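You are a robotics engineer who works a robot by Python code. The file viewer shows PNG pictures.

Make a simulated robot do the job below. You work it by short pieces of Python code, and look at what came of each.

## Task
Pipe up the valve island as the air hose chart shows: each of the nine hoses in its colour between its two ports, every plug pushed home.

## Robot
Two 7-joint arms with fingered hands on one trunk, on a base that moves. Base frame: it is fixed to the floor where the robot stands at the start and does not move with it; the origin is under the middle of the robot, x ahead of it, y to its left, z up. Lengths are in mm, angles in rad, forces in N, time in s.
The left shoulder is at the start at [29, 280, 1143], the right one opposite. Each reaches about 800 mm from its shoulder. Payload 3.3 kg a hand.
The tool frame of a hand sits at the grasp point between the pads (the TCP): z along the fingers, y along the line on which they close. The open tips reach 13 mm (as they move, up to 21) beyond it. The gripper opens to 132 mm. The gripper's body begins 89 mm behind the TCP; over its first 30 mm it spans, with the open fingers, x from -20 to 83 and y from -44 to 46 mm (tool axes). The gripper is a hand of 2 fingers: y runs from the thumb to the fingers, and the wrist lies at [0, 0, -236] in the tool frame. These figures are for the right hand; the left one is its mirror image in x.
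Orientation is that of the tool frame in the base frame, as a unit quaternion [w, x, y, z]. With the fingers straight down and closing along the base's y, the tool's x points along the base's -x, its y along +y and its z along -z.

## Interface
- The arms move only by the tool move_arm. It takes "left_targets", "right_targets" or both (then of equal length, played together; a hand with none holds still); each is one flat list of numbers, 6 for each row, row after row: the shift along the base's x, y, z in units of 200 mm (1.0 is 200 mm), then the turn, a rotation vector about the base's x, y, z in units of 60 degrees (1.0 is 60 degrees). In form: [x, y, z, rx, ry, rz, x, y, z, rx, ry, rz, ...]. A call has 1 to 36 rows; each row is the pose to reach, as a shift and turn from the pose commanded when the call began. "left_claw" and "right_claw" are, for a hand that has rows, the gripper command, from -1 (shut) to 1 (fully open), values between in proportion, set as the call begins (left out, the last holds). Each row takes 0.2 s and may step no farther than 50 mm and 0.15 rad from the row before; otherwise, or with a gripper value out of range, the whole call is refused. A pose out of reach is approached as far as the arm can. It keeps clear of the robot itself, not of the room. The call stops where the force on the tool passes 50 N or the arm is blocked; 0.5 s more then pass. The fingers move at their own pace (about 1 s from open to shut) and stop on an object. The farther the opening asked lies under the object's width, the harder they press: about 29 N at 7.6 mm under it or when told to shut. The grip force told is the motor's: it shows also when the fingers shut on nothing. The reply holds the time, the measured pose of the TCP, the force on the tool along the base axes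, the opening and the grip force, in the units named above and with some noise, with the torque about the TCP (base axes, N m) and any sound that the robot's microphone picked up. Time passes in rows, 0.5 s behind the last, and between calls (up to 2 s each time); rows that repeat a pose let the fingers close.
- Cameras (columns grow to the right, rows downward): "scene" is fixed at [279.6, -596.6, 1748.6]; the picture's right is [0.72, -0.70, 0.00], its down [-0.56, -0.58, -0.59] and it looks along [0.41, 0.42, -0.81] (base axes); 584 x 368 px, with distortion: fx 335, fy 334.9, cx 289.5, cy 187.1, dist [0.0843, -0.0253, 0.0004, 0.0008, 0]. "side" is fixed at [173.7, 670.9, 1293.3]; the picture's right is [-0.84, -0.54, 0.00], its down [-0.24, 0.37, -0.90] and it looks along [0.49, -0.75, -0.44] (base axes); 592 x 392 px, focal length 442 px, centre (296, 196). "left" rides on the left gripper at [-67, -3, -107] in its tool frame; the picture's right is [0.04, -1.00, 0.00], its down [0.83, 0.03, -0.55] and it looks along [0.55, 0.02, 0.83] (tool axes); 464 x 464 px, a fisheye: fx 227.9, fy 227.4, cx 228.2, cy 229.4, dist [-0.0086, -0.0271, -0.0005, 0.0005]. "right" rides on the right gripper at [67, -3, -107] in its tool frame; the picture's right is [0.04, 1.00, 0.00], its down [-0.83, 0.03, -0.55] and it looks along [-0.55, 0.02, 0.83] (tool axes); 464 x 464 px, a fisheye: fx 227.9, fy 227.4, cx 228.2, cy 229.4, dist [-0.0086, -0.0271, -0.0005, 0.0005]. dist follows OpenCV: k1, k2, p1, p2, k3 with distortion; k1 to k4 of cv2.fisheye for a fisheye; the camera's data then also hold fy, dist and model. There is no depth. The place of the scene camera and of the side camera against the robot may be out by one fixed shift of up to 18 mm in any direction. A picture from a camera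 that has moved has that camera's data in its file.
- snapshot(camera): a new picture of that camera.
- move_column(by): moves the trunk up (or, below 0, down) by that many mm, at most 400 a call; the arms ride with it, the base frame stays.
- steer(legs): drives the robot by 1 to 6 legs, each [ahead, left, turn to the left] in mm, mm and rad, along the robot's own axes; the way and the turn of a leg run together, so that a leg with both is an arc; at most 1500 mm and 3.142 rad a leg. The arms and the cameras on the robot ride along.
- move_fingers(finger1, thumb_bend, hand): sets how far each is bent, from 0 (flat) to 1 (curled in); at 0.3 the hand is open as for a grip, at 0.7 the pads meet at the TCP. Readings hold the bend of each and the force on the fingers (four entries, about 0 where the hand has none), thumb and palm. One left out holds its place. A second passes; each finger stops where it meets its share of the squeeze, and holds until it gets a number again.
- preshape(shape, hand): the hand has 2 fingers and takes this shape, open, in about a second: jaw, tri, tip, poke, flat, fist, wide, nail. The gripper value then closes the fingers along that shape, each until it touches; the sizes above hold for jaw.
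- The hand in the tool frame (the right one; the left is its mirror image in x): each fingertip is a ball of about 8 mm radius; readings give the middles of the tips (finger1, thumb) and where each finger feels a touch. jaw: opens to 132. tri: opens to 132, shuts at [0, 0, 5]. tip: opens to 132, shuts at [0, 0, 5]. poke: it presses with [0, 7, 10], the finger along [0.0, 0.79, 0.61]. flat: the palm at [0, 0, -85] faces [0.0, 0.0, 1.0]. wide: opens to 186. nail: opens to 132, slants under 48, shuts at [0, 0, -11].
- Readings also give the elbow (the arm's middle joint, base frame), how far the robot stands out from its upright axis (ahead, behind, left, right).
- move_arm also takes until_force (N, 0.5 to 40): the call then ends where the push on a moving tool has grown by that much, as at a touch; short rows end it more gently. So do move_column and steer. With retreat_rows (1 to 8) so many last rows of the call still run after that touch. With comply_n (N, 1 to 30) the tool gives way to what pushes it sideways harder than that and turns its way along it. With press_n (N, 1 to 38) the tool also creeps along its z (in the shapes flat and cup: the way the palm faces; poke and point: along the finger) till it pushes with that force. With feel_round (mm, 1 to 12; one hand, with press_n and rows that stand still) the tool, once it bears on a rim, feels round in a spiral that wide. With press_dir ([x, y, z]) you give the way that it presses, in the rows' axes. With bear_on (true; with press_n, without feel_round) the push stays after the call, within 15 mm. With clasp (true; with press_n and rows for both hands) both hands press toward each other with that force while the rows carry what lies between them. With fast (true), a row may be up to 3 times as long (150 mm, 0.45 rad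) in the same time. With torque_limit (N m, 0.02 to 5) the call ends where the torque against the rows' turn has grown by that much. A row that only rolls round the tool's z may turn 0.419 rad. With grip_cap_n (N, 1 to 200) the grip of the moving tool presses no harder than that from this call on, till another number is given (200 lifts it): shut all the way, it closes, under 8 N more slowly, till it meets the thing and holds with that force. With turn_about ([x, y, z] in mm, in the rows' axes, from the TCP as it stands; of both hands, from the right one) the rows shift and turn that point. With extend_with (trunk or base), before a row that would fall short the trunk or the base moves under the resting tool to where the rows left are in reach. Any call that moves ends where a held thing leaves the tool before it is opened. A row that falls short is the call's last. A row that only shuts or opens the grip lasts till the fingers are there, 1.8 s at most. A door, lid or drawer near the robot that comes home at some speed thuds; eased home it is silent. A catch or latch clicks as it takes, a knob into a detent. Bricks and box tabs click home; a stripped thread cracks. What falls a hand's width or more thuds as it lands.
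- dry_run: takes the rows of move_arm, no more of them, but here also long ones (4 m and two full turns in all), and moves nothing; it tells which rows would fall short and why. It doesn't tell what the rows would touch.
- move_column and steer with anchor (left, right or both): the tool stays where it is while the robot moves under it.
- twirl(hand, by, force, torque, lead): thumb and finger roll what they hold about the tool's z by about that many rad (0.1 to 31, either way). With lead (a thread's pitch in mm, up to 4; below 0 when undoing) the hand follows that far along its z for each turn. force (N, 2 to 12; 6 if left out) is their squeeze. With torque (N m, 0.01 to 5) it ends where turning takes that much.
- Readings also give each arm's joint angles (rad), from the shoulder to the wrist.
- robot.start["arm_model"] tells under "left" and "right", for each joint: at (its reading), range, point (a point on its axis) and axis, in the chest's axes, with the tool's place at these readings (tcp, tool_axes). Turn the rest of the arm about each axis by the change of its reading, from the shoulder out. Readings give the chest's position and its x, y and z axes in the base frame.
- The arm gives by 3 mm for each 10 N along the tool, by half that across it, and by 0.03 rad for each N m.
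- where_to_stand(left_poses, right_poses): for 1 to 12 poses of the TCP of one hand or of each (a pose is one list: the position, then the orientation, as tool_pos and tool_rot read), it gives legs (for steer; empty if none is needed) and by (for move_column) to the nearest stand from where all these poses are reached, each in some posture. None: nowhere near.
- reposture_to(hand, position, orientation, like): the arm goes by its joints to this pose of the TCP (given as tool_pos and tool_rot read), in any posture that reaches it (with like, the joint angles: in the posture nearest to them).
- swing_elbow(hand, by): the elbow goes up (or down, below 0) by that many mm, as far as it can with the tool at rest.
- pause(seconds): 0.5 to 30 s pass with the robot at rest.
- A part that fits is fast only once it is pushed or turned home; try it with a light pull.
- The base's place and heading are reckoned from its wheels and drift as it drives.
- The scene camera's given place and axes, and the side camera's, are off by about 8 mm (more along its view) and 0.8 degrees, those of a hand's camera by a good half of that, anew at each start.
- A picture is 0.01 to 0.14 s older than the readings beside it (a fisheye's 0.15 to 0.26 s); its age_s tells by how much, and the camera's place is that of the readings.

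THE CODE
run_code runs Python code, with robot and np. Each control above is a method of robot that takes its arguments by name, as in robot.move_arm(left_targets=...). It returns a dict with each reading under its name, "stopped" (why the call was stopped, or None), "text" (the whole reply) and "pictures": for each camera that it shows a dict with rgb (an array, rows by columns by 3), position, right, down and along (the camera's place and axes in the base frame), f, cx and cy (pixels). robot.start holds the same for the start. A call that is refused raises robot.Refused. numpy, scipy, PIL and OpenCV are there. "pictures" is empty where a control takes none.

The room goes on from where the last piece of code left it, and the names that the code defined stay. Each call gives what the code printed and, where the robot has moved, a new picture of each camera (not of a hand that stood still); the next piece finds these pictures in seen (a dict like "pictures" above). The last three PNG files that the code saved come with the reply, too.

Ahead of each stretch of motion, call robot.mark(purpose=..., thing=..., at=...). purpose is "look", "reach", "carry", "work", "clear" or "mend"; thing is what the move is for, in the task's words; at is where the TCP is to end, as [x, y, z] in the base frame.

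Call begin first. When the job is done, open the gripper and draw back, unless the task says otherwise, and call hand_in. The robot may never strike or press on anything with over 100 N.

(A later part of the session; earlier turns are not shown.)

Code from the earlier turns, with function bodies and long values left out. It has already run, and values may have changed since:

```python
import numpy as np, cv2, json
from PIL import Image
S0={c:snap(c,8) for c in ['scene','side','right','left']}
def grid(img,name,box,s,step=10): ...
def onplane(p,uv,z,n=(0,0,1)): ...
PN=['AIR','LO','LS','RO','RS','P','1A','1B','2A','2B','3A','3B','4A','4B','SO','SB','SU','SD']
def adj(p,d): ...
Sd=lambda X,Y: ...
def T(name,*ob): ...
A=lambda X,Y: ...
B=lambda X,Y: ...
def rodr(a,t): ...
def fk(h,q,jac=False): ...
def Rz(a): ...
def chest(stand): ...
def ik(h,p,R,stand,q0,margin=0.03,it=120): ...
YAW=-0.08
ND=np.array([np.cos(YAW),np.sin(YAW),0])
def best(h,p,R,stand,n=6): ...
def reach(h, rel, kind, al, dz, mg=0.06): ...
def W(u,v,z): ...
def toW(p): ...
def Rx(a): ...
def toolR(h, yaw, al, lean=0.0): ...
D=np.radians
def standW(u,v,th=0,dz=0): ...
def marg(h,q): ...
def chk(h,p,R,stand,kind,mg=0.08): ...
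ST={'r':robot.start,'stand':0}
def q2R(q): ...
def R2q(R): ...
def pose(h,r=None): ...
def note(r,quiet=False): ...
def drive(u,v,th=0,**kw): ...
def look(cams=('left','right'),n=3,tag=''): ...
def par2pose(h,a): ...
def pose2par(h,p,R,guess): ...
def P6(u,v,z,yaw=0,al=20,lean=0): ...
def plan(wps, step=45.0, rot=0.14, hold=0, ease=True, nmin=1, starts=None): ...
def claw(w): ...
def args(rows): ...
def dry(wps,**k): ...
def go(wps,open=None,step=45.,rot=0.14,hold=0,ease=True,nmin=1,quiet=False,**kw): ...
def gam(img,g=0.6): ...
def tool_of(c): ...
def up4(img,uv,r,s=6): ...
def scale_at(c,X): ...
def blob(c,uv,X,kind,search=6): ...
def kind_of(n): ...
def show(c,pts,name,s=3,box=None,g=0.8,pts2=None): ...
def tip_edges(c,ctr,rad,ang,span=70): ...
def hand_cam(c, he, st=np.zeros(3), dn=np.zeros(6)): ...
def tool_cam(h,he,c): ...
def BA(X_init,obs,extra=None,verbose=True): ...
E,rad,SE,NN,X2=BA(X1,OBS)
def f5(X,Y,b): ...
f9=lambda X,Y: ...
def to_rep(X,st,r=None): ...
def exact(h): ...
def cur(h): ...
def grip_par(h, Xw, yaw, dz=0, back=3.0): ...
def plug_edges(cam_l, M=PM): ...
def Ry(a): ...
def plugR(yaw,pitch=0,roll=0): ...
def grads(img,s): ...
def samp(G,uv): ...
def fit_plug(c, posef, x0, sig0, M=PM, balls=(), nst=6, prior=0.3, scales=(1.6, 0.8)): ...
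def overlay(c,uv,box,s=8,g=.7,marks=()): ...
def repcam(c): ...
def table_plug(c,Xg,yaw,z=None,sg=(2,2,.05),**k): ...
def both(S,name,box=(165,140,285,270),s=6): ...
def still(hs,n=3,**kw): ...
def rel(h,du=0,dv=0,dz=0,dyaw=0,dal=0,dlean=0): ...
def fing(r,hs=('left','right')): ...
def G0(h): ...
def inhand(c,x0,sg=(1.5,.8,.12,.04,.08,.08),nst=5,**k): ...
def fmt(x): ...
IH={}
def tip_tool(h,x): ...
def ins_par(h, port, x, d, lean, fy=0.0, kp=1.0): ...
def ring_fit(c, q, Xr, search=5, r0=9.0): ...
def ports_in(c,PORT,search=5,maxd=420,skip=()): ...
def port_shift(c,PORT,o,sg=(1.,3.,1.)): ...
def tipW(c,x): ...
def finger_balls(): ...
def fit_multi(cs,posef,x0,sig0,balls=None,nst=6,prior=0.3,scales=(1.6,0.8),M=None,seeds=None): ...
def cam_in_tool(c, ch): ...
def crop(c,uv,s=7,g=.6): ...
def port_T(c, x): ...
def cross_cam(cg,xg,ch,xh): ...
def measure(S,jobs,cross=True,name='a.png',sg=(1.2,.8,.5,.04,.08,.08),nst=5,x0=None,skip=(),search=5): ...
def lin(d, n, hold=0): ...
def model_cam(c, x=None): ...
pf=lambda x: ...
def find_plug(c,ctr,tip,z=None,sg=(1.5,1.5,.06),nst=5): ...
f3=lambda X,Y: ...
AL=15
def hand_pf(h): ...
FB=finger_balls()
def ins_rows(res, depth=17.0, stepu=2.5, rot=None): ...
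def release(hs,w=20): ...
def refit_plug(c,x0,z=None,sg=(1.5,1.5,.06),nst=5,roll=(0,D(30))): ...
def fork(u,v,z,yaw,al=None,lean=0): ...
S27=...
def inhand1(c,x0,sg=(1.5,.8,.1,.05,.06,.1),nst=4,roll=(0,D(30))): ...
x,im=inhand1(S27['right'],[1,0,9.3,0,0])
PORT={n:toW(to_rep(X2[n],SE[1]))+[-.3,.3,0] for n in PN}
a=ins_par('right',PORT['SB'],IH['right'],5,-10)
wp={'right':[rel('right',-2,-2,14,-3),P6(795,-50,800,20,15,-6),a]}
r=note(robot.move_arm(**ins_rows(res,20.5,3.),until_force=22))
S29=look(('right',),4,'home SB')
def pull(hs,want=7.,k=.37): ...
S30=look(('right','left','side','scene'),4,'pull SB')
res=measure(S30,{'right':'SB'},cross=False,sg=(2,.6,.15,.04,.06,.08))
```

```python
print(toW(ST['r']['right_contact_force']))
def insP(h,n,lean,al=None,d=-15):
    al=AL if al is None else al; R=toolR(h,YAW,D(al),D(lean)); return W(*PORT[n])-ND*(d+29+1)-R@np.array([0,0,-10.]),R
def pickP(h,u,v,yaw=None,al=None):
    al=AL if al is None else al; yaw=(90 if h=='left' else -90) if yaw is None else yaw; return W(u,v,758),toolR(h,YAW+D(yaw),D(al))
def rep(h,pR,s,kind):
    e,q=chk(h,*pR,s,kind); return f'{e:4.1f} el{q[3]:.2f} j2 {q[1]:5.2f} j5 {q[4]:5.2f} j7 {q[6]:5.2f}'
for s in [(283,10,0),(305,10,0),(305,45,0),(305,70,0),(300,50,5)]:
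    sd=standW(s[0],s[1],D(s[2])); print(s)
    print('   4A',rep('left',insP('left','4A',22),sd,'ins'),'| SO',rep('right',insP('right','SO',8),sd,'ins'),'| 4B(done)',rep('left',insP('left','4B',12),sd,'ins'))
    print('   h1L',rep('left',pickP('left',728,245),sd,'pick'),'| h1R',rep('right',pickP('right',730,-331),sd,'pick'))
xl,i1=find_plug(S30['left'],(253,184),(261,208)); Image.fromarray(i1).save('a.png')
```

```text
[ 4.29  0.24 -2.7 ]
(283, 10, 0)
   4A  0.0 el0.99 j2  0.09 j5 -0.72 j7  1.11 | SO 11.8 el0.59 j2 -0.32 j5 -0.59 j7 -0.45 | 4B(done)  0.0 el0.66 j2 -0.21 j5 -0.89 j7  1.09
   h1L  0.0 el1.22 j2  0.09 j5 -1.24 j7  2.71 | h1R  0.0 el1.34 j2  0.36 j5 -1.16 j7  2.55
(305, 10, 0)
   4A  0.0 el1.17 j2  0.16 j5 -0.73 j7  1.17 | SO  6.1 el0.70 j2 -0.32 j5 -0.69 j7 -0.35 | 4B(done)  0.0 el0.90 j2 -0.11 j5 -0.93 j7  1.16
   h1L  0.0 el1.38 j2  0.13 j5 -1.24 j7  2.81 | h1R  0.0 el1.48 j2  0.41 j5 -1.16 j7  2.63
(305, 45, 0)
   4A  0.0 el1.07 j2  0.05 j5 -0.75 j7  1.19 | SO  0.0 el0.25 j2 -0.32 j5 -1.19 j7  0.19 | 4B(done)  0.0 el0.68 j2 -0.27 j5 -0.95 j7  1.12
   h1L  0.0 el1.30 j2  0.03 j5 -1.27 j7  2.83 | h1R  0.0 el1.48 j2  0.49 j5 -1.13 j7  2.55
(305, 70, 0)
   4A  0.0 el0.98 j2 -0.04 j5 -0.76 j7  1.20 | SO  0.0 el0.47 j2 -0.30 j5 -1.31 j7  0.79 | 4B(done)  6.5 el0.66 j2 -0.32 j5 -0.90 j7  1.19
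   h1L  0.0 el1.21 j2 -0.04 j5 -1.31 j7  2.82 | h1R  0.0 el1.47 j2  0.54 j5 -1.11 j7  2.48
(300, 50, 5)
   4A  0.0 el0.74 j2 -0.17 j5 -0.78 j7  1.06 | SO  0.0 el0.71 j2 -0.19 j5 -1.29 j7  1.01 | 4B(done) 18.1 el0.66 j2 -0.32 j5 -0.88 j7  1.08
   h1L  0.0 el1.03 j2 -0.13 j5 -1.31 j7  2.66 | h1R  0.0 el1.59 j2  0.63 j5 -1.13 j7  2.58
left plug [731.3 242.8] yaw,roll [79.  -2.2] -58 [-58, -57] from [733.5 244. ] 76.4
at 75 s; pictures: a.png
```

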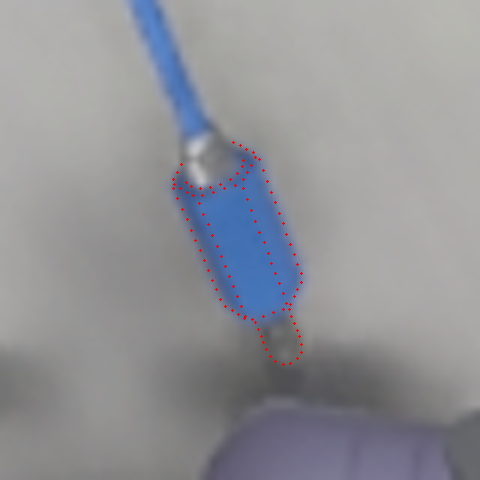

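```python
al=22
for s in [(300,30,0),(300,50,0),(300,65,0)]:
    sd=standW(s[0],s[1],D(s[2])); print(s)
    print('   4A',rep('left',insP('left','4A',22,al),sd,'ins'),'| SO',rep('right',insP('right','SO',8,al),sd,'ins'))
    print('   h1L',rep('left',pickP('left',731,243,79,al),sd,'pick'),'| h1R',rep('right',pickP('right',730,-331,None,al),sd,'pick'))
jobs=[('3B',20,'LS',0,0),('3A',20,'LO',8,0),('1B',20,'RS',0,0),('1A',20,'RO',8,0),('P',14,'AIR',5,0)]
for a,la,b,lb,_ in jobs:
    print(a,b)
    for s in [(300,200,0),(295,215,10),(285,230,20),(270,260,30)]:
        sd=standW(s[0],s[1],D(s[2])); print('   ',s,rep('right',insP('right',a,la,al),sd,'ins'),'|',rep('left',insP('left',b,lb,al),sd,'ins'))
for a,la,b,lb in [('2B',20,'SU',-5),('2A',20,'SD',-10)]:
    for s in [(280,0,0),(250,0,0)]:
        sd=standW(s[0],s[1],D(s[2])); print(a,b,s,rep('left',insP('left',a,la,al),sd,'ins'),'|',rep('right',insP('right',b,lb,al),sd,'ins'))
```

```text
(300, 30, 0)
   4A  0.0 el1.26 j2  0.14 j5 -0.68 j7  1.24 | SO  0.0 el0.46 j2 -0.32 j5 -1.29 j7  0.65
   h1L  0.0 el1.29 j2 -0.05 j5 -1.29 j7  2.71 | h1R  0.0 el1.41 j2  0.33 j5 -1.22 j7  2.63
(300, 50, 0)
   4A  0.0 el1.20 j2  0.07 j5 -0.70 j7  1.25 | SO  0.0 el0.78 j2 -0.27 j5 -1.18 j7  1.09
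   h1L  0.0 el1.22 j2 -0.11 j5 -1.31 j7  2.71 | h1R  0.0 el1.41 j2  0.38 j5 -1.20 j7  2.59
(300, 65, 0)
   4A  0.0 el1.15 j2  0.02 j5 -0.70 j7  1.26 | SO  0.0 el0.89 j2 -0.21 j5 -1.15 j7  1.14
   h1L  0.0 el1.17 j2 -0.16 j5 -1.32 j7  2.70 | h1R  0.0 el1.41 j2  0.42 j5 -1.19 j7  2.56
3B LS
    (300, 200, 0)  0.0 el0.37 j2 -0.32 j5 -1.32 j7  0.44 |  0.0 el1.44 j2  0.41 j5 -0.85 j7  1.06
    (295, 215, 10)  0.0 el1.16 j2 -0.08 j5 -1.25 j7  1.37 |  0.0 el1.03 j2  0.06 j5 -0.85 j7  0.91
    (285, 230, 20)  0.0 el1.50 j2  0.21 j5 -1.26 j7  1.56 | 11.6 el0.58 j2 -0.32 j5 -0.68 j7  0.92
    (270, 260, 30)  0.0 el1.79 j2  0.54 j5 -1.25 j7  1.66 | 59.5 el0.57 j2 -0.32 j5 -0.71 j7 -0.47
3A LO
    (300, 200, 0)  0.0 el0.54 j2 -0.32 j5 -0.94 j7 -0.03 |  0.0 el1.46 j2  0.61 j5 -0.71 j7  0.91
    (295, 215, 10)  0.0 el0.99 j2 -0.20 j5 -1.26 j7  1.33 |  0.0 el1.09 j2  0.25 j5 -0.70 j7  0.85
    (285, 230, 20)  0.0 el1.38 j2  0.11 j5 -1.28 j7  1.54 |  0.9 el0.30 j2 -0.28 j5 -0.59 j7  0.85
    (270, 260, 30)  0.0 el1.71 j2  0.44 j5 -1.27 j7  1.68 | 50.9 el0.55 j2 -0.32 j5 -0.48 j7  0.82
1B RS
    (300, 200, 0) 44.1 el0.92 j2 -0.32 j5 -0.25 j7 -0.56 |  0.0 el1.30 j2  0.13 j5 -0.93 j7  1.21
    (295, 215, 10)  0.0 el0.59 j2 -0.32 j5 -0.63 j7 -0.20 |  0.0 el0.77 j2 -0.23 j5 -0.96 j7  0.94
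    (285, 230, 20)  0.0 el0.81 j2 -0.25 j5 -1.32 j7  1.38 | 29.5 el0.61 j2 -0.32 j5 -0.78 j7 -0.34
    (270, 260, 30)  0.0 el1.34 j2  0.15 j5 -1.33 j7  1.63 | 87.2 el0.78 j2 -0.32 j5 -0.73 j7 -0.05
1A RO
    (300, 200, 0) 62.2 el0.95 j2 -0.32 j5 -0.29 j7 -0.49 |  0.0 el1.43 j2  0.38 j5 -0.78 j7  1.11
    (295, 215, 10) 15.4 el0.76 j2 -0.32 j5 -0.21 j7 -0.54 |  0.0 el1.02 j2  0.02 j5 -0.77 j7  1.00
    (285, 230, 20)  8.7 el0.57 j2 -0.32 j5 -1.39 j7  1.21 | 14.8 el0.60 j2 -0.32 j5 -0.65 j7  0.94
    (270, 260, 30)  0.0 el1.17 j2  0.04 j5 -1.33 j7  1.58 | 67.8 el0.62 j2 -0.32 j5 -0.79 j7 -0.06
P AIR
    (300, 200, 0) 70.3 el0.94 j2 -0.32 j5 -0.46 j7 -0.27 |  0.0 el1.42 j2  0.70 j5 -0.70 j7  0.79
    (295, 215, 10) 23.4 el0.80 j2 -0.32 j5 -0.32 j7 -0.41 |  0.0 el1.05 j2  0.32 j5 -0.69 j7  0.76
    (285, 230, 20)  0.0 el0.17 j2 -0.32 j5 -1.20 j7  0.50 |  3.7 el0.29 j2 -0.19 j5 -0.60 j7  0.74
    (270, 260, 30)  0.0 el1.14 j2  0.04 j5 -1.29 j7  1.59 | 46.0 el0.42 j2 -0.32 j5 -0.41 j7  0.86
2B SU (280, 0, 0)  0.0 el1.33 j2  0.42 j5 -0.63 j7  1.05 |  0.0 el1.14 j2  0.08 j5 -0.87 j7  1.16
2B SU (250, 0, 0)  0.0 el1.11 j2  0.33 j5 -0.62 j7  0.99 |  0.0 el0.88 j2 -0.01 j5 -0.86 j7  1.05
2A SD (280, 0, 0)  0.0 el1.34 j2  0.50 j5 -0.61 j7  1.00 |  0.0 el1.28 j2  0.28 j5 -0.77 j7  1.10
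2A SD (250, 0, 0)  0.0 el1.13 j2  0.41 j5 -0.61 j7  0.95 |  0.0 el1.05 j2  0.19 j5 -0.75 j7  1.03
at 75 s; pictures: none, as the robot has not moved
```

```python
AL=22
def hand_pf(h):
    def pf(x):
        R=plugR(x[3],x[4],x[5]); piv=np.array([-11*np.sin(D(AL)),x[1],x[2]]); return G0(h)@(piv+R@np.array([x[0],0,0])),G0(h)@R
    return pf
FING=[[(0,11.5,-11.5),(0,30,-21.5),(0,48,-49),(0,35,-85)],[(0,-12.8,-11.8),(0,-32.5,-22),(0,-50,-51),(0,-35,-85)]]; FB=finger_balls()
robot.mark(purpose='clear',thing='black hose plug in SLIDE: BACK',at=W(770,-200,860).round().tolist())
release(['right'],20)
r=go({'right':[rel('right',-14,-5,28),P6(745,-230,865,-45,20,0)]},step=42,quiet=True)
robot.mark(purpose='reach',thing='blue hose for 4A and SLIDE: OUT',at=W(731,240,785).round().tolist())
r=drive(300,60)
wp={'left':[fork(731,241,786,79)],'right':[fork(729,-328,786,-90)]}
r=dry(wp,step=35)
if 'short' not in r['text']:
    r=go(wp,step=35,hold=3)
    S=look(('left','right'),4,'hover h1')
    PK={}; PK['left'],i1=refit_plug(S['left'],[731,243,D(79)],sg=(3,3,.08),nst=8); PK['right'],i2=refit_plug(S['right'],[729,-330,D(-90)],sg=(3,3,.08),nst=8)
    Image.fromarray(np.hstack([i1,i2])).save('a.png')
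```

```text
t 80.2 stopped: None base [305.9, 39.5, -0.077] chest z 1140.8
  left W [748.8 248.  847.4] F [-0.7  0.   0.4] T [0.02, -0.01, 0.05] open 20.2 gf 0.1 q [ 1.92  0.11 -2.06  1.52 -1.33  0.15  2.41]
  right W [ 760.1 -181.8  866. ] F [ 0.5 -0.1 -1.3] T [0.03, 0.01, 0.01] open 20.3 gf 0.0 q [ 2.02  0.25 -2.15  1.72 -1.26  0.04  2.19]
7 rows: every row is in reach
left fingertips at the last pose, as now bent (base frame): [[767.0, 178.0, 794.0], [731.0, 188.0, 794.0]]
right fingertips at the last pose, as now bent (base frame): [[720.0, -385.0, 795.0], [685.0, -382.0, 796.0]]
t 83.0 stopped: None base [305.8, 39.4, -0.077] chest z 1141.4
  left W [733.4 246.6 784.3] F [-0.   0.4 -0.1] T [0.05, 0.01, 0.0] open 20.2 gf 0.0 q [ 1.74 -0.09 -2.18  1.3  -1.36  0.14  2.73]
  right W [ 731.2 -330.4  783.8] F [-1.2 -0.2  0.3] T [-0.02, 0.0, 0.04] open 20.3 gf 0.1 q [ 1.8   0.46 -2.26  1.49 -1.3   0.01  2.57]
  >> ["left joints allow a turn about the tool's z of: [5.934, -0.349]", "right joints allow a turn about the tool's z of: [0.524, -5.585]"]
left plug [730.9 245.4] yaw,roll [80.4  2.2] -54 [-54, -52] from [731 243] 79.0
right plug [ 731.9 -327.6] yaw,roll [-90.   -2.4] -83 [-83, -80] from [ 729 -330] -90.0
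at 83 s; pictures: scene, right, left, side, a.png
```

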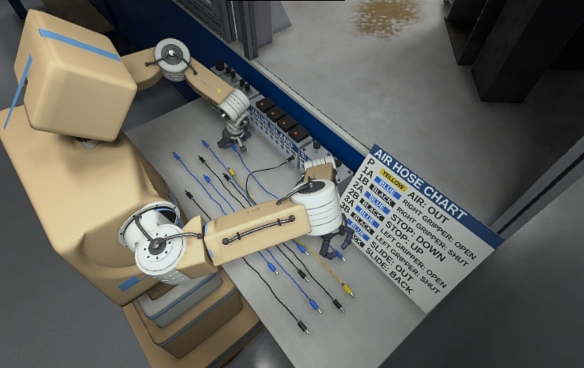

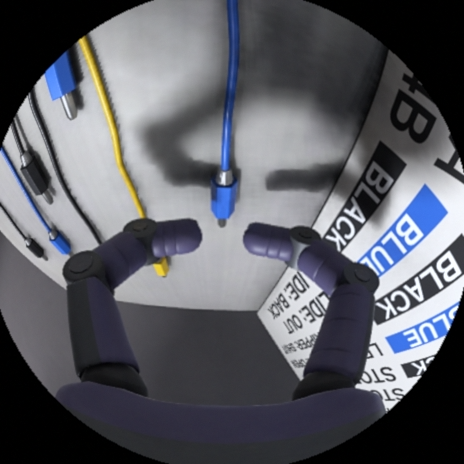

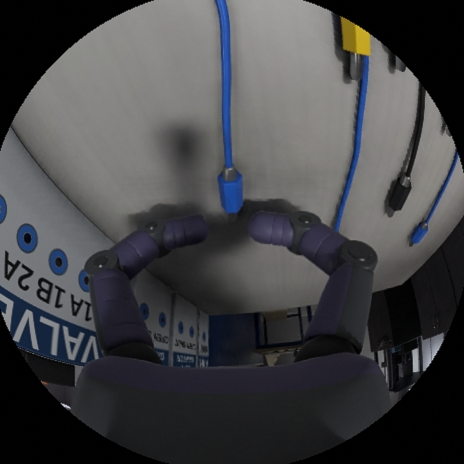

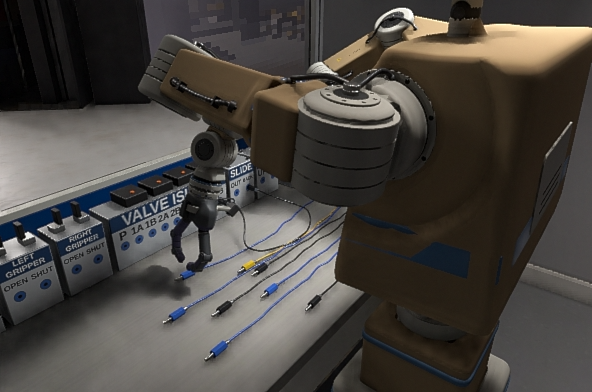

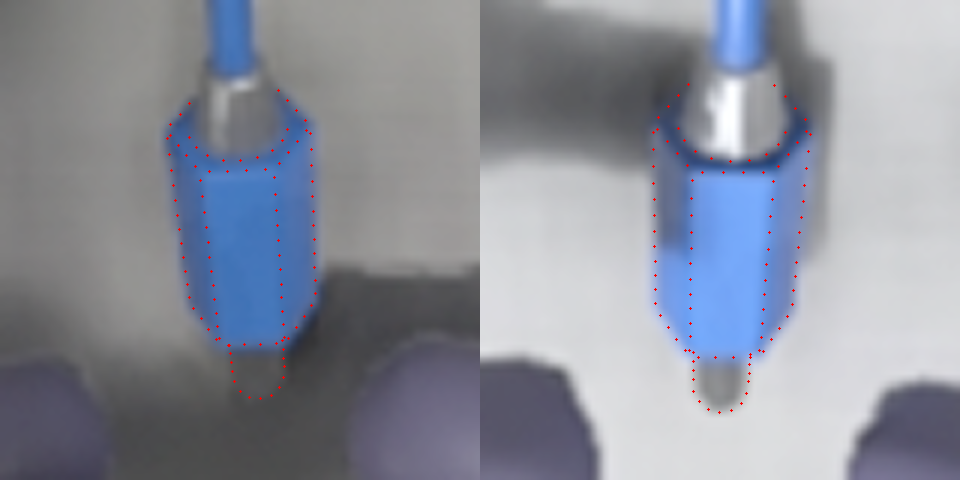

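```python
def pick(PK,thing,back=2.5,zt=757.8,opens=None):
    wp={}
    for h,x in PK.items():
        d=np.array([np.cos(x[2]),np.sin(x[2])]); p=x[:2]-back*d; wp[h]=[fork(p[0],p[1],zt+8,np.degrees(x[2])),fork(p[0],p[1],zt,np.degrees(x[2]))]
    h0=list(PK)[0]; robot.mark(purpose='reach',thing=thing,at=W(*wp[h0][-1][:3]).round().tolist())
    r=go(wp,step=9,rot=.1,quiet=True,open=opens); print('down',r['stopped'])
    for h in PK: print(' ',h,fmt(cur(h)),toW(r[h+'_contact_force']).round(1),r.get(h+'_touch'))
    r=still(list(PK),4,**{h+'_claw':-1 for h in PK},grip_cap_n=5,press_n=3,press_dir=[0,0,-1]); fing(r,list(PK))
    S=look(list(PK),3,'shut'); ims=[]
    for h in PK:
        z=cur(h)[2]; IH[h],im=inhand1(S[h],[2,0,8.7,0,0]); ims.append(im); print('   tcp z',round(z,1))
    Image.fromarray(np.hstack(ims)).save('a.png'); return S
S=pick(PK,'both plugs of the blue hose for 4A and SLIDE: OUT')
```

```text
down None
  left [729.7 247.7 759.   80.1  22.   -0.1] [-0.3  1.2  3.3] [[-5.2, 12.7, -3.6], [-5.1, -13.7, -4.3]]
  right [ 731.6 -328.6  758.6  -89.9   22.     0.2] [-0.6  0.1 -0.5] None
t 86.3 stopped: None base [305.8, 39.4, -0.077] chest z 1141.5
  left W [731.3 246.3 758.1] F [0.6 0.1 3.6] T [-0.02, 0.02, -0.02] open 10.5 gf 5.1 q [ 1.68 -0.11 -2.2   1.23 -1.34  0.12  2.74]
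  right W [ 731.1 -328.3  759.6] F [ 0.2 -0.9  3.5] T [0.0, 0.01, -0.05] open 10.4 gf 4.7 q [ 1.73  0.44 -2.27  1.44 -1.26 -0.02  2.56]
  >> ["left joints allow a turn about the tool's z of: [5.934, -0.349]", "right joints allow a turn about the tool's z of: [0.524, -5.585]"]
  left ff [4.5, 0.0, 0.0, 0.0, 4.7, 0.0] tips [[-0.1, 12.2, -10.0], [0.3, -14.0, -12.2]] touch [[-1.0, 7.5, -8.3], [-1.8, -8.1, -8.1]] meanF [0.4 0.9 3.2]
  right ff [4.1, 0.0, 0.0, 0.1, 5.0, 0.0] tips [[-0.1, 12.0, -11.0], [0.0, -12.3, -12.5]] touch [[0.8, 7.2, -8.8], [0.7, -6.3, -9.6]] meanF [-0.3 -0.2  3.4]
left inhand [-1.1  0.4  8.7  0.3 -0.5  0.6] [-27, -19]
   tcp z 759.6
right inhand [ 0.4  0.   8.7 -0.2 -0.6 -0.2] [-56, -47]
   tcp z 758.1
at 86 s; pictures: scene, right, left, side, a.png
```

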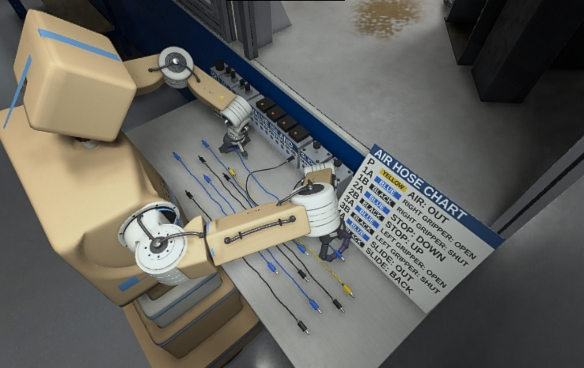

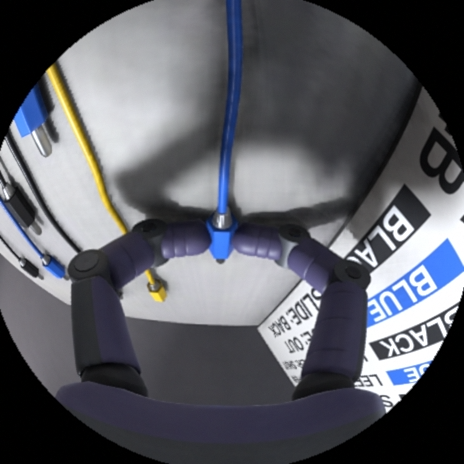

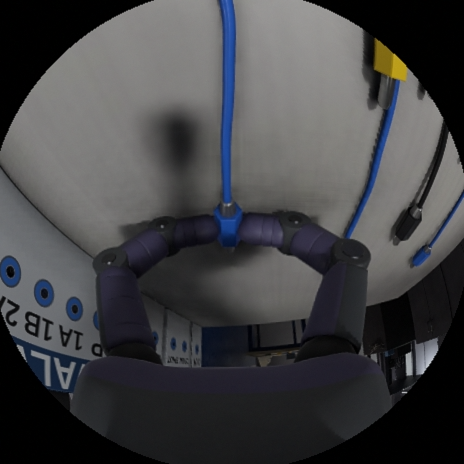

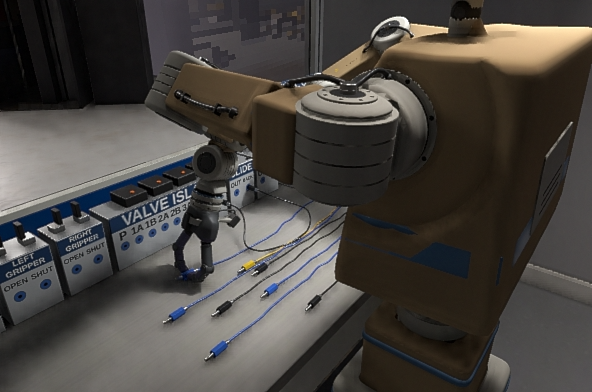

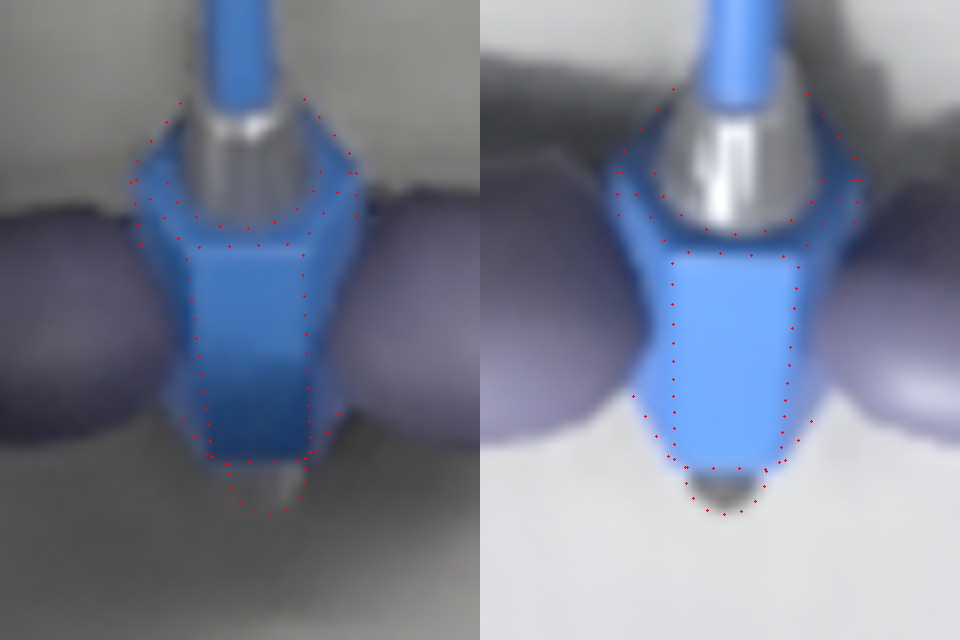

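```python
SH=S
wp={'left':[rel('left',-6,-1,20)],'right':[rel('right',-6,1,20)]}
robot.mark(purpose='carry',thing='blue hose for 4A and SLIDE: OUT',at=W(*wp['left'][0][:3]).round().tolist())
r=go(wp,step=8,hold=2,open={'left':0,'right':0},grip_cap_n=25); fing(r)
S=look(('left','right'),3,'lift'); ims=[]
for h in S:
    _,im=inhand1(SH[h],[2.5,0,7,0,0],roll=(0,)); IH[h],im=inhand1(S[h],[2.5,0,7,0,0]); ims.append(im)
Image.fromarray(np.hstack(ims)).save('a.png')
```

```text
t 87.8 stopped: None base [305.8, 39.4, -0.077] chest z 1141.4
  left W [724.9 246.1 776.7] F [-0.3  0.4  0. ] T [0.0, 0.05, 0.01] open 7.8 gf 11.2 q [ 1.74 -0.1  -2.2   1.32 -1.35  0.15  2.79]
  right W [ 723.6 -327.1  776.2] F [0.1 0.5 0.5] T [0.0, 0.0, 0.0] open 7.2 gf 12.2 q [ 1.78  0.47 -2.25  1.52 -1.31 -0.02  2.59]
  >> ["left joints allow a turn about the tool's z of: [5.934, -0.175]", "right joints allow a turn about the tool's z of: [0.349, -5.585]"]
  left ff [8.5, 0.0, 0.0, 0.0, 8.7, 0.0] tips [[-0.7, 11.4, -11.6], [-0.6, -12.5, -11.1]] touch [[1.6, 6.2, -6.6], [1.7, -6.5, -5.9]] meanF [ 0.   0.3 -0.3]
  right ff [8.2, 0.1, 0.0, 0.0, 8.5, 0.0] tips [[0.1, 11.5, -11.4], [-0.5, -12.3, -12.0]] touch [[-1.1, 6.1, -7.1], [-1.8, -6.8, -7.2]] meanF [-0.4  0.2 -0.2]
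left inhand [1.4 0.3 7.1 0.4 0.6 0.1] [-26]
left inhand [-1.3  0.3  6.9  0.1  9.6 -1.7] [-38, -25]
right inhand [ 3.2 -0.2  7.   0.1  0.3 -1.8] [-52]
right inhand [ 0.4 -0.2  7.  -0.6  9.9 -0.4] [-70, -61]
at 88 s; pictures: scene, right, left, side, a.png
```

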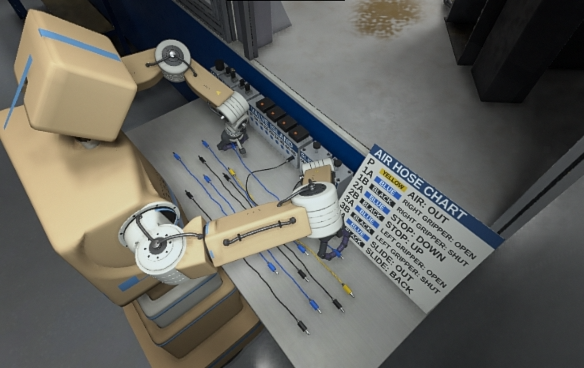

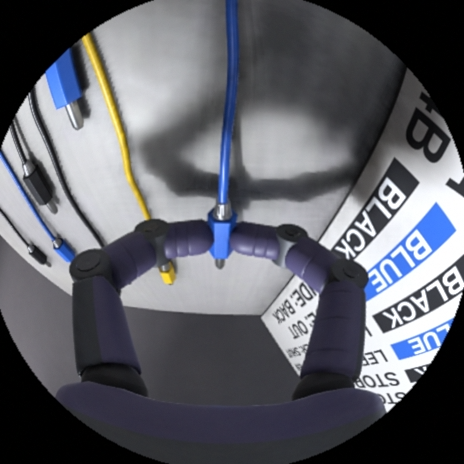

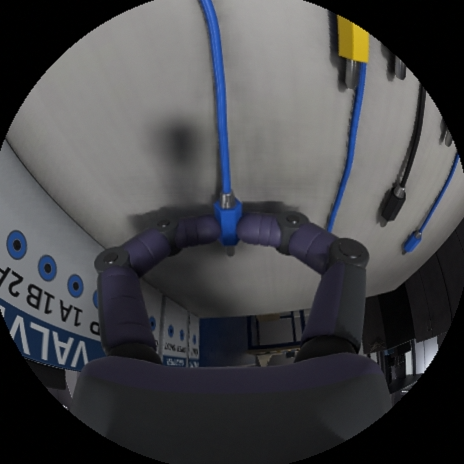

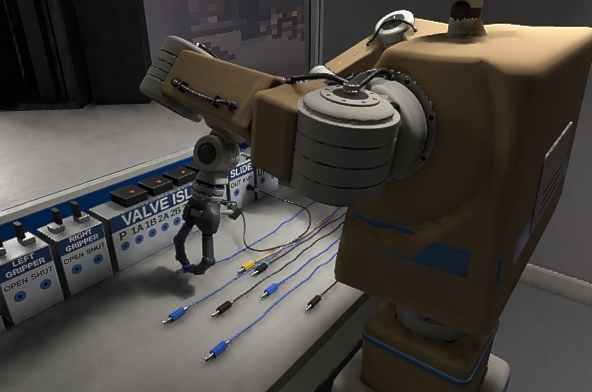

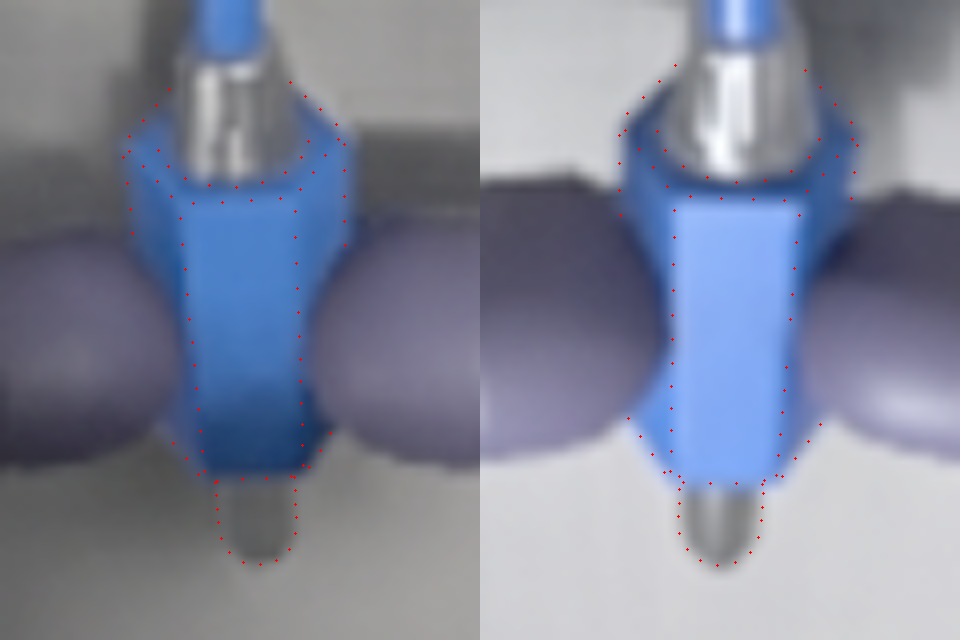

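```python
for h in IH: IH[h][2]=5.6; IH[h][0]+=2.0
l0,r0=cur('left'),cur('right')
wp={'left':[P6(675,243,810,72,15),P6(618,238,845,62,12),P6(690,190,950,35,12,5),P6(775,130,950,10,12,12)],
    'right':[P6(672,-325,810,-80,15),P6(618,-320,845,-68,12),P6(690,-250,950,-40,12,-3),P6(775,-150,950,-12,12,-8)]}
r=dry(wp,step=42)
if 'short' not in r['text']:
    robot.mark(purpose='carry',thing='blue hose for 4A and SLIDE: OUT',at=W(775,130,950).round().tolist())
    r=go(wp,step=42); fing(r)
    S=look(('left','right','side'),3,'carry'); ims=[]
    for h in ('left','right'): IH[h],im=inhand1(S[h],IH[h],roll=(0,)); ims.append(im)
    Image.fromarray(np.hstack(ims)).save('a.png'); grid(gam(S['side']['rgb'],.8),'b.png',(140,110,420,370),4,20)
```

```text
12 rows: every row is in reach
left fingertips at the last pose, as now bent (base frame): [[780.0, 58.0, 962.0], [778.0, 80.0, 959.0]]
right fingertips at the last pose, as now bent (base frame): [[761.0, -202.0, 961.0], [754.0, -224.0, 959.0]]
t 90.9 stopped: None base [305.8, 39.4, -0.077] chest z 1139.9
  left W [773.4 129.2 948.9] F [ 0.4 -0.8  0.1] T [0.02, -0.01, 0.0] open 4.6 gf 11.5 q [ 2.17  0.12 -2.03  1.56 -0.98  0.34  1.7 ]
  right W [ 775.7 -149.8  948.9] F [-0.4 -0.6  0.3] T [-0.01, 0.02, 0.01] open 4.4 gf 11.0 q [ 2.21  0.46 -2.08  1.72 -1.09  0.3   1.49]
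  >> ["left joints allow a turn about the tool's z of: [4.887, -1.396]", "right joints allow a turn about the tool's z of: [1.571, -4.538]"]
  left ff [11.6, 0.1, 0.0, 0.0, 11.1, 0.1] tips [[-0.2, 11.4, -10.1], [-0.5, -11.9, -11.3]] touch [[-0.4, 6.4, -6.0], [1.2, -5.9, -6.7]] meanF None
  right ff [11.0, 0.0, 0.0, 0.0, 10.8, 0.1] tips [[0.1, 11.3, -10.6], [0.0, -11.9, -11.6]] touch [[0.4, 6.1, -6.1], [-0.5, -6.4, -7.0]] meanF None
left inhand [-0.2  0.3  5.6 -0.9 18.   1.5] [-48]
right inhand [ 1.2 -0.1  5.6 -0.4 16.6 -0.1] [-59]
at 92 s; pictures: scene, right, left, side, a.png, b.png
```

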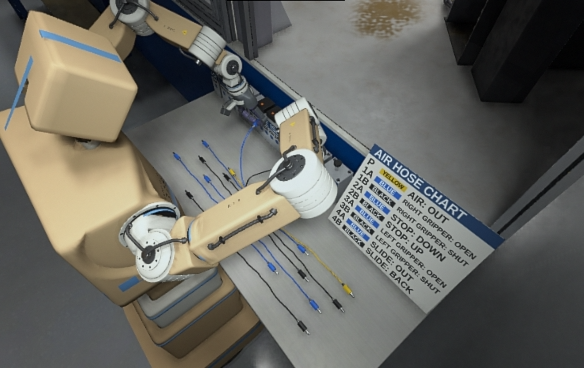

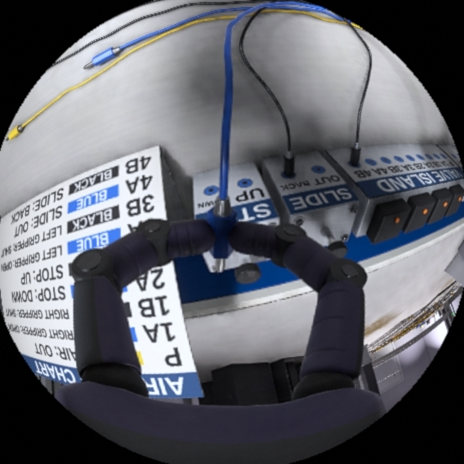

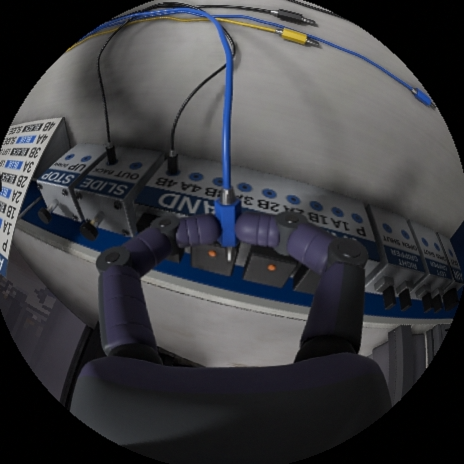

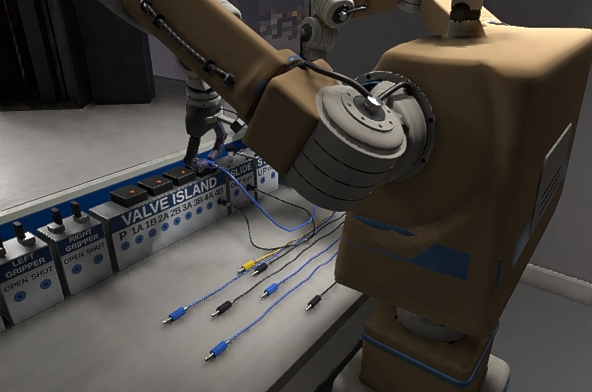

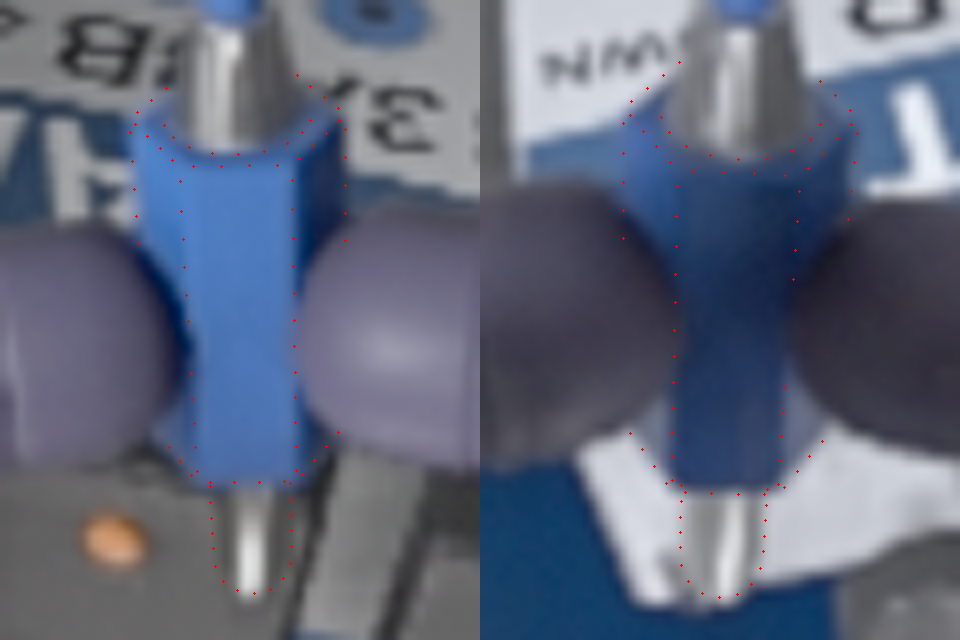

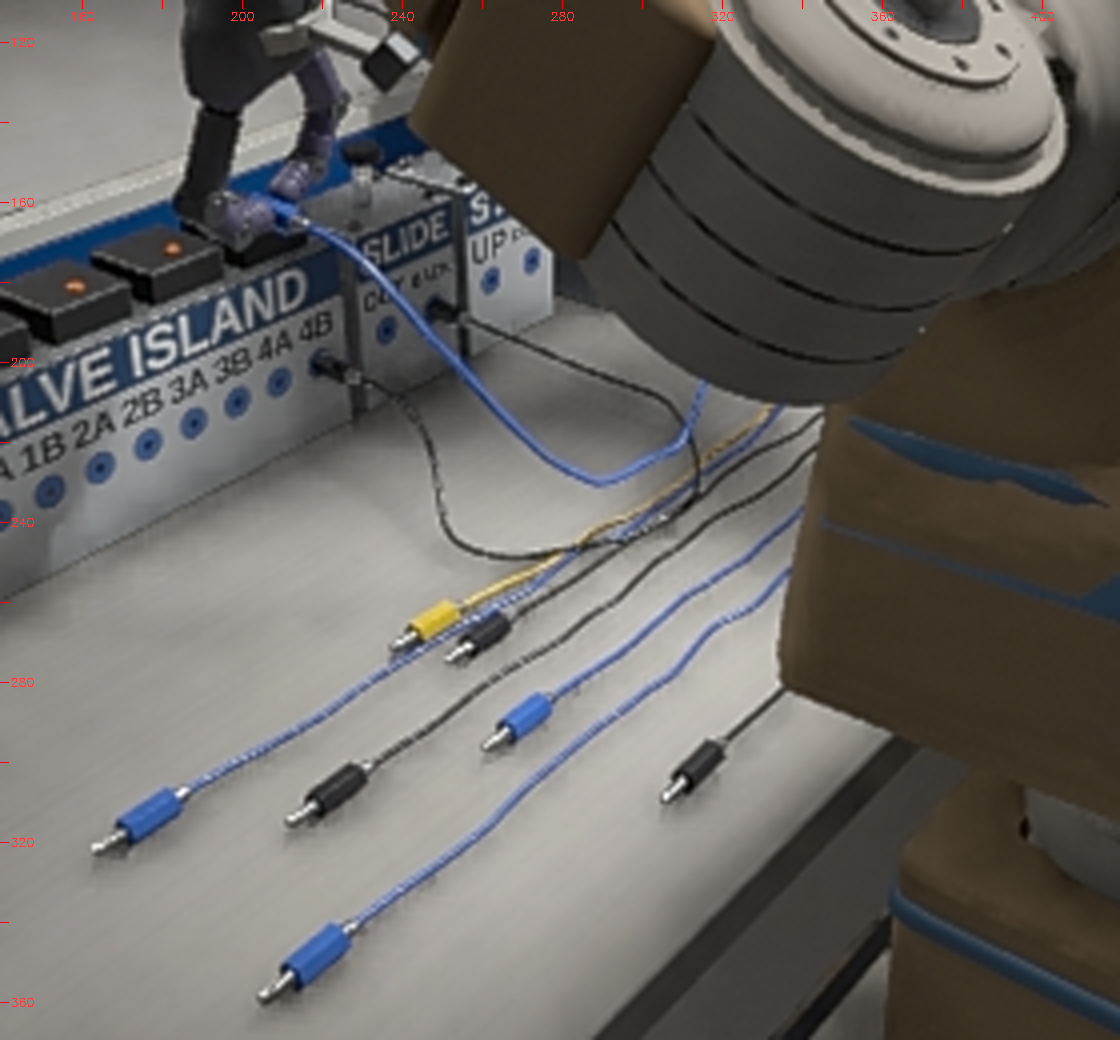

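```python
al=7
def insP(h,n,lean,al=None,d=-15):
    R=toolR(h,YAW,D(al),D(lean)); return W(*PORT[n])-ND*(d+29+1-5)-R@np.array([0,0,-6.]),R   # includes 5 mm of push
for s in [(300,60,0),(315,60,0),(315,40,0),(315,100,0),(308,90,8),(305,100,12)]:
    sd=standW(s[0],s[1],D(s[2])); print(s,'   4A',rep('left',insP('left','4A',22,al),sd,'ins'),'| SO',rep('right',insP('right','SO',8,al),sd,'ins'))
for a,la,b,lb,_ in jobs:
    print(a,b)
    for s in [(315,190,0),(305,215,10),(295,240,20),(288,270,30),(285,290,38)]:
        sd=standW(s[0],s[1],D(s[2])); print('   ',s,rep('right',insP('right',a,la,al),sd,'ins'),'|',rep('left',insP('left',b,lb,al),sd,'ins'))
for a,la,b,lb in [('2B',20,'SU',-5),('2A',20,'SD',-10)]:
    for s in [(315,20,0),(300,20,0)]:
        sd=standW(s[0],s[1],D(s[2])); print(a,b,s,rep('left',insP('left',a,la,al),sd,'ins'),'|',rep('right',insP('right',b,lb,al),sd,'ins'))
# table edge and trunk in the calibrated side camera
CS=adj(S0['side'],E['side']); CSc=adj(S0['scene'],E['scene'])
print('edge',toW(onplane(CS,[(250+684/3,535/3),(250+50/3,1170/3)],760)))
for nm,u in (('stage3 top front',(140+962/4,110+775/4)),('stage3 front corner',(140+885/4,110+895/4))): print(nm,[toW(onplane(CS,u,z)[0]).round(0) for z in (715,730,745)])
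print(toW(np.r_[ST['r']['robot x, y, heading'][:2],0]))
```

```text
(300, 60, 0)    4A  0.0 el0.63 j2 -0.18 j5 -0.72 j7  1.17 | SO 20.6 el0.70 j2 -0.32 j5 -0.95 j7  1.20
(315, 60, 0)    4A  0.0 el0.78 j2 -0.10 j5 -0.81 j7  1.12 | SO 14.6 el0.71 j2 -0.32 j5 -1.04 j7  1.16
(315, 40, 0)    4A  0.0 el0.87 j2 -0.02 j5 -0.80 j7  1.12 | SO 22.3 el0.70 j2 -0.32 j5 -1.09 j7  1.13
(315, 100, 0)    4A  0.0 el0.54 j2 -0.28 j5 -0.78 j7  1.16 | SO  0.3 el0.61 j2 -0.32 j5 -1.07 j7  1.08
(308, 90, 8)    4A 25.8 el0.67 j2 -0.32 j5 -0.49 j7  1.35 | SO  0.0 el0.90 j2 -0.04 j5 -1.20 j7  1.11
(305, 100, 12)    4A 47.4 el0.70 j2 -0.32 j5 -0.59 j7  1.17 | SO  0.0 el1.12 j2  0.12 j5 -1.17 j7  1.22
3B LS
    (315, 190, 0) 36.5 el0.57 j2 -0.32 j5 -1.39 j7  0.88 |  0.0 el1.10 j2  0.27 j5 -0.99 j7  0.91
    (305, 215, 10)  0.0 el0.56 j2 -0.29 j5 -1.32 j7  1.02 |  6.4 el0.40 j2 -0.24 j5 -0.95 j7  0.78
    (295, 240, 20)  0.0 el1.20 j2  0.19 j5 -1.31 j7  1.30 | 45.0 el0.58 j2 -0.32 j5 -0.67 j7  0.97
    (288, 270, 30)  0.0 el1.59 j2  0.57 j5 -1.28 j7  1.45 | 93.2 el0.63 j2 -0.32 j5 -0.90 j7  0.49
    (285, 290, 38)  0.0 el1.82 j2  0.86 j5 -1.29 j7  1.51 | 127.4 el0.74 j2 -0.32 j5 -0.90 j7  0.07
3A LO
    (315, 190, 0) 48.8 el0.60 j2 -0.32 j5 -1.39 j7  0.89 |  0.0 el1.11 j2  0.45 j5 -0.88 j7  0.79
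    (305, 215, 10) 10.1 el0.61 j2 -0.32 j5 -1.27 j7  1.11 |  1.7 el0.39 j2 -0.09 j5 -0.83 j7  0.73
    (295, 240, 20)  0.0 el1.07 j2  0.07 j5 -1.31 j7  1.29 | 35.7 el0.35 j2 -0.29 j5 -0.69 j7  0.83
    (288, 270, 30)  0.0 el1.51 j2  0.47 j5 -1.30 j7  1.47 | 78.1 el0.60 j2 -0.32 j5 -0.43 j7  0.98
    (285, 290, 38)  0.0 el1.76 j2  0.76 j5 -1.29 j7  1.56 | 114.9 el0.68 j2 -0.32 j5 -0.72 j7  0.51
1B RS
    (315, 190, 0) 79.8 el1.02 j2 -0.32 j5 -0.14 j7 -0.73 |  0.0 el0.89 j2  0.02 j5 -1.13 j7  0.94
    (305, 215, 10) 50.7 el0.61 j2 -0.32 j5 -1.34 j7  1.09 | 20.4 el0.64 j2 -0.32 j5 -0.78 j7  1.12
    (295, 240, 20) 11.1 el0.45 j2 -0.32 j5 -1.37 j7  1.11 | 69.8 el0.67 j2 -0.32 j5 -0.93 j7  0.77
    (288, 270, 30)  0.0 el1.12 j2  0.14 j5 -1.33 j7  1.42 | 117.0 el0.76 j2 -0.32 j5 -0.95 j7  0.26
    (285, 290, 38)  0.0 el1.49 j2  0.47 j5 -1.34 j7  1.59 | 154.8 el0.92 j2 -0.32 j5 -0.81 j7  0.22
1A RO
    (315, 190, 0) 98.0 el1.05 j2 -0.32 j5 -0.23 j7 -0.61 |  0.0 el1.10 j2  0.26 j5 -0.93 j7  0.97
    (305, 215, 10) 64.8 el0.55 j2 -0.32 j5 -1.39 j7  1.01 |  3.9 el0.40 j2 -0.27 j5 -0.81 j7  0.92
    (295, 240, 20) 23.7 el0.57 j2 -0.32 j5 -1.27 j7  1.25 | 46.8 el0.63 j2 -0.32 j5 -0.49 j7  1.14
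    (288, 270, 30)  0.0 el0.91 j2  0.00 j5 -1.35 j7  1.35 | 97.1 el0.70 j2 -0.32 j5 -0.80 j7  0.62
    (285, 290, 38)  0.0 el1.36 j2  0.36 j5 -1.35 j7  1.56 | 133.8 el0.81 j2 -0.32 j5 -0.81 j7  0.34
P AIR
    (315, 190, 0) 103.9 el0.70 j2 -0.32 j5 -1.11 j7  0.33 |  0.0 el1.05 j2  0.50 j5 -0.88 j7  0.69
    (305, 215, 10) 50.8 el0.60 j2 -0.32 j5 -0.74 j7 -0.19 |  5.8 el0.38 j2 -0.00 j5 -0.87 j7  0.60
    (295, 240, 20) 23.0 el0.59 j2 -0.32 j5 -1.16 j7  1.34 | 38.5 el0.34 j2 -0.21 j5 -0.73 j7  0.71
    (288, 270, 30)  0.0 el0.90 j2  0.01 j5 -1.29 j7  1.39 | 73.4 el0.47 j2 -0.32 j5 -0.51 j7  0.86
    (285, 290, 38)  0.0 el1.35 j2  0.36 j5 -1.27 j7  1.59 | 109.8 el0.63 j2 -0.32 j5 -0.59 j7  0.64
2B SU (315, 20, 0)  0.0 el1.11 j2  0.29 j5 -0.80 j7  1.00 |  0.0 el0.93 j2  0.04 j5 -1.05 j7  0.99
2B SU (300, 20, 0)  0.0 el0.98 j2  0.23 j5 -0.80 j7  0.97 |  0.0 el0.73 j2 -0.03 j5 -1.07 j7  0.89
2A SD (315, 20, 0)  0.0 el1.14 j2  0.36 j5 -0.80 j7  0.96 |  0.0 el1.10 j2  0.24 j5 -0.91 j7  0.99
2A SD (300, 20, 0)  0.0 el1.01 j2  0.30 j5 -0.79 j7  0.93 |  0.0 el0.95 j2  0.18 j5 -0.92 j7  0.94
edge [[ 428.22 -599.73  760.  ]
 [ 434.26  353.01  760.  ]]
stage3 top front [array([416.,  36., 715.]), array([408.,  53., 730.]), array([401.,  71., 745.])]
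stage3 front corner [array([405., 131., 715.]), array([398., 145., 730.]), array([391., 160., 745.])]
[301.67  63.71   0.  ]
at 92 s; pictures: none, as the robot has not moved
```

```python
def G0(h): return toolR(h,0,0).T
def hand_pf(h):
    # x: along, lateral, height above the TCP (tool upright), yaw, pitch, roll
    def pf(x):
        R=plugR(x[3],x[4],x[5]); piv=np.array([0,x[1],x[2]]); return G0(h)@(piv+R@np.array([x[0],0,0])),G0(h)@R
    return pf
def ins_par(h,port,x,d,lean,al=None,fy=0.):
    # tip d mm before the hole; al: hand tilt (None: plug level)
    xx=np.array(x); xx[5]=0; t,_=tip_tool(h,x)
    if al is not None: xx[4]=-D(al)
    _,Rp=tip_tool(h,xx); Rt=Rz(YAW+fy)@Rx(-D(lean))@Rp.T; n=Rz(YAW+fy)[:,0]
    return pose2par(h,W(*port)-d*n-Rt@t,Rt,np.array([0,0,0,0,D(7),D(lean)]))
for h in ('left','right'): IH[h],im=inhand1(S[h],[0,0,6.2,0,D(-4)],roll=(0,))
o=ports_in(S30['left'],PORT); 
PORT0=dict(PORT); PORT={n:PORT0[n]+[1,1.5,0] for n in PN}
a=ins_par('left',PORT['4A'],IH['left'],6,22,6); print(fmt(a))
wp={'left':[a+[-6,22,55,0,0,0],a+[-2,5,13,0,0,0],a],'right':[P6(800,-95,885,0,7,-10),P6(800,-78,850,0,7,-10),P6(800,-75,845,0,7,-10)]}
r=dry(wp,step=28)
if 'short' not in r['text']:
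    robot.mark(purpose='carry',thing='blue hose plug to 4A',at=W(*a[:3]).round().tolist())
    r=go(wp,step=28,hold=3); fing(r)
    S=look(('left','right','side'),4,'pre 4A'); res=measure(S,{'left':'4A'},cross=True,sg=(1.5,.6,.8,.04,.06,.08),search=7)
```

```text
left inhand [-1.2  0.9  6.2  1.8 -0.3  3.7] [-59]
right inhand [-0.2 -0.1  6.2 -0.3 -4.8 -0.7] [-60]
[820.8  66.3 801.5  -1.9   6.7  21.8]
8 rows: every row is in reach
left fingertips at the last pose, as now bent (base frame): [[822.0, -8.0, 815.0], [824.0, 14.0, 807.0]]
right fingertips at the last pose, as now bent (base frame): [[790.0, -130.0, 857.0], [788.0, -153.0, 854.0]]
t 94.0 stopped: None base [305.8, 39.4, -0.077] chest z 1141.0
  left W [820.9  65.  801.6] F [ 0.6  1.4 -0.7] T [-0.01, -0.02, -0.03] open 5.7 gf 10.9 q [ 1.7  -0.07 -2.17  0.95 -0.67  0.45  1.27]
  right W [800.2 -74.5 844.7] F [0.7 0.7 0.2] T [0.02, -0.02, 0.01] open 4.4 gf 10.8 q [ 1.92  0.21 -2.15  1.37 -0.9   0.33  1.24]
  >> ["left joints allow a turn about the tool's z of: [4.538, -3.142]", "right joints allow a turn about the tool's z of: [2.094, -4.363]"]
  left ff [11.7, 0.1, 0.0, 0.1, 11.3, 0.0] tips [[0.0, 11.4, -11.7], [-0.5, -11.9, -11.3]] touch [[1.2, 5.2, -5.3], [1.0, -6.4, -6.1]] meanF [ 0.3 -0.1 -0.2]
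  right ff [10.9, 0.0, 0.0, 0.0, 10.8, 0.0] tips [[0.1, 11.3, -10.6], [0.0, -11.9, -11.6]] touch [[0.5, 6.2, -5.7], [0.5, -6.2, -5.9]] meanF [0.2 0.2 0.1]
left shift [-2.1 -1.  -0.3 -0.   0.  -0.1] ['2A', '2B', '3B', '4A', 'SO'] maxres 0.1
right shift [-0.7  1.   0.1  0.   0.   0. ] ['3A', '4B'] maxres 0.1
left 4A inhand [-1.1  0.5  5.2 -0.6 -0.2  1.4] -66 [(-66, [5.2, -0.6, -0.3]), (-66, [5.2, -0.5, -0.2]), (-66, [5.2, -0.5, -0.3]), (-66, [5.2, -0.5, -0.2])]
   port-tip [4.  1.5 0.8] axis [0.1 6.3]
at 94 s; pictures: scene, right, left, side, a.png
```

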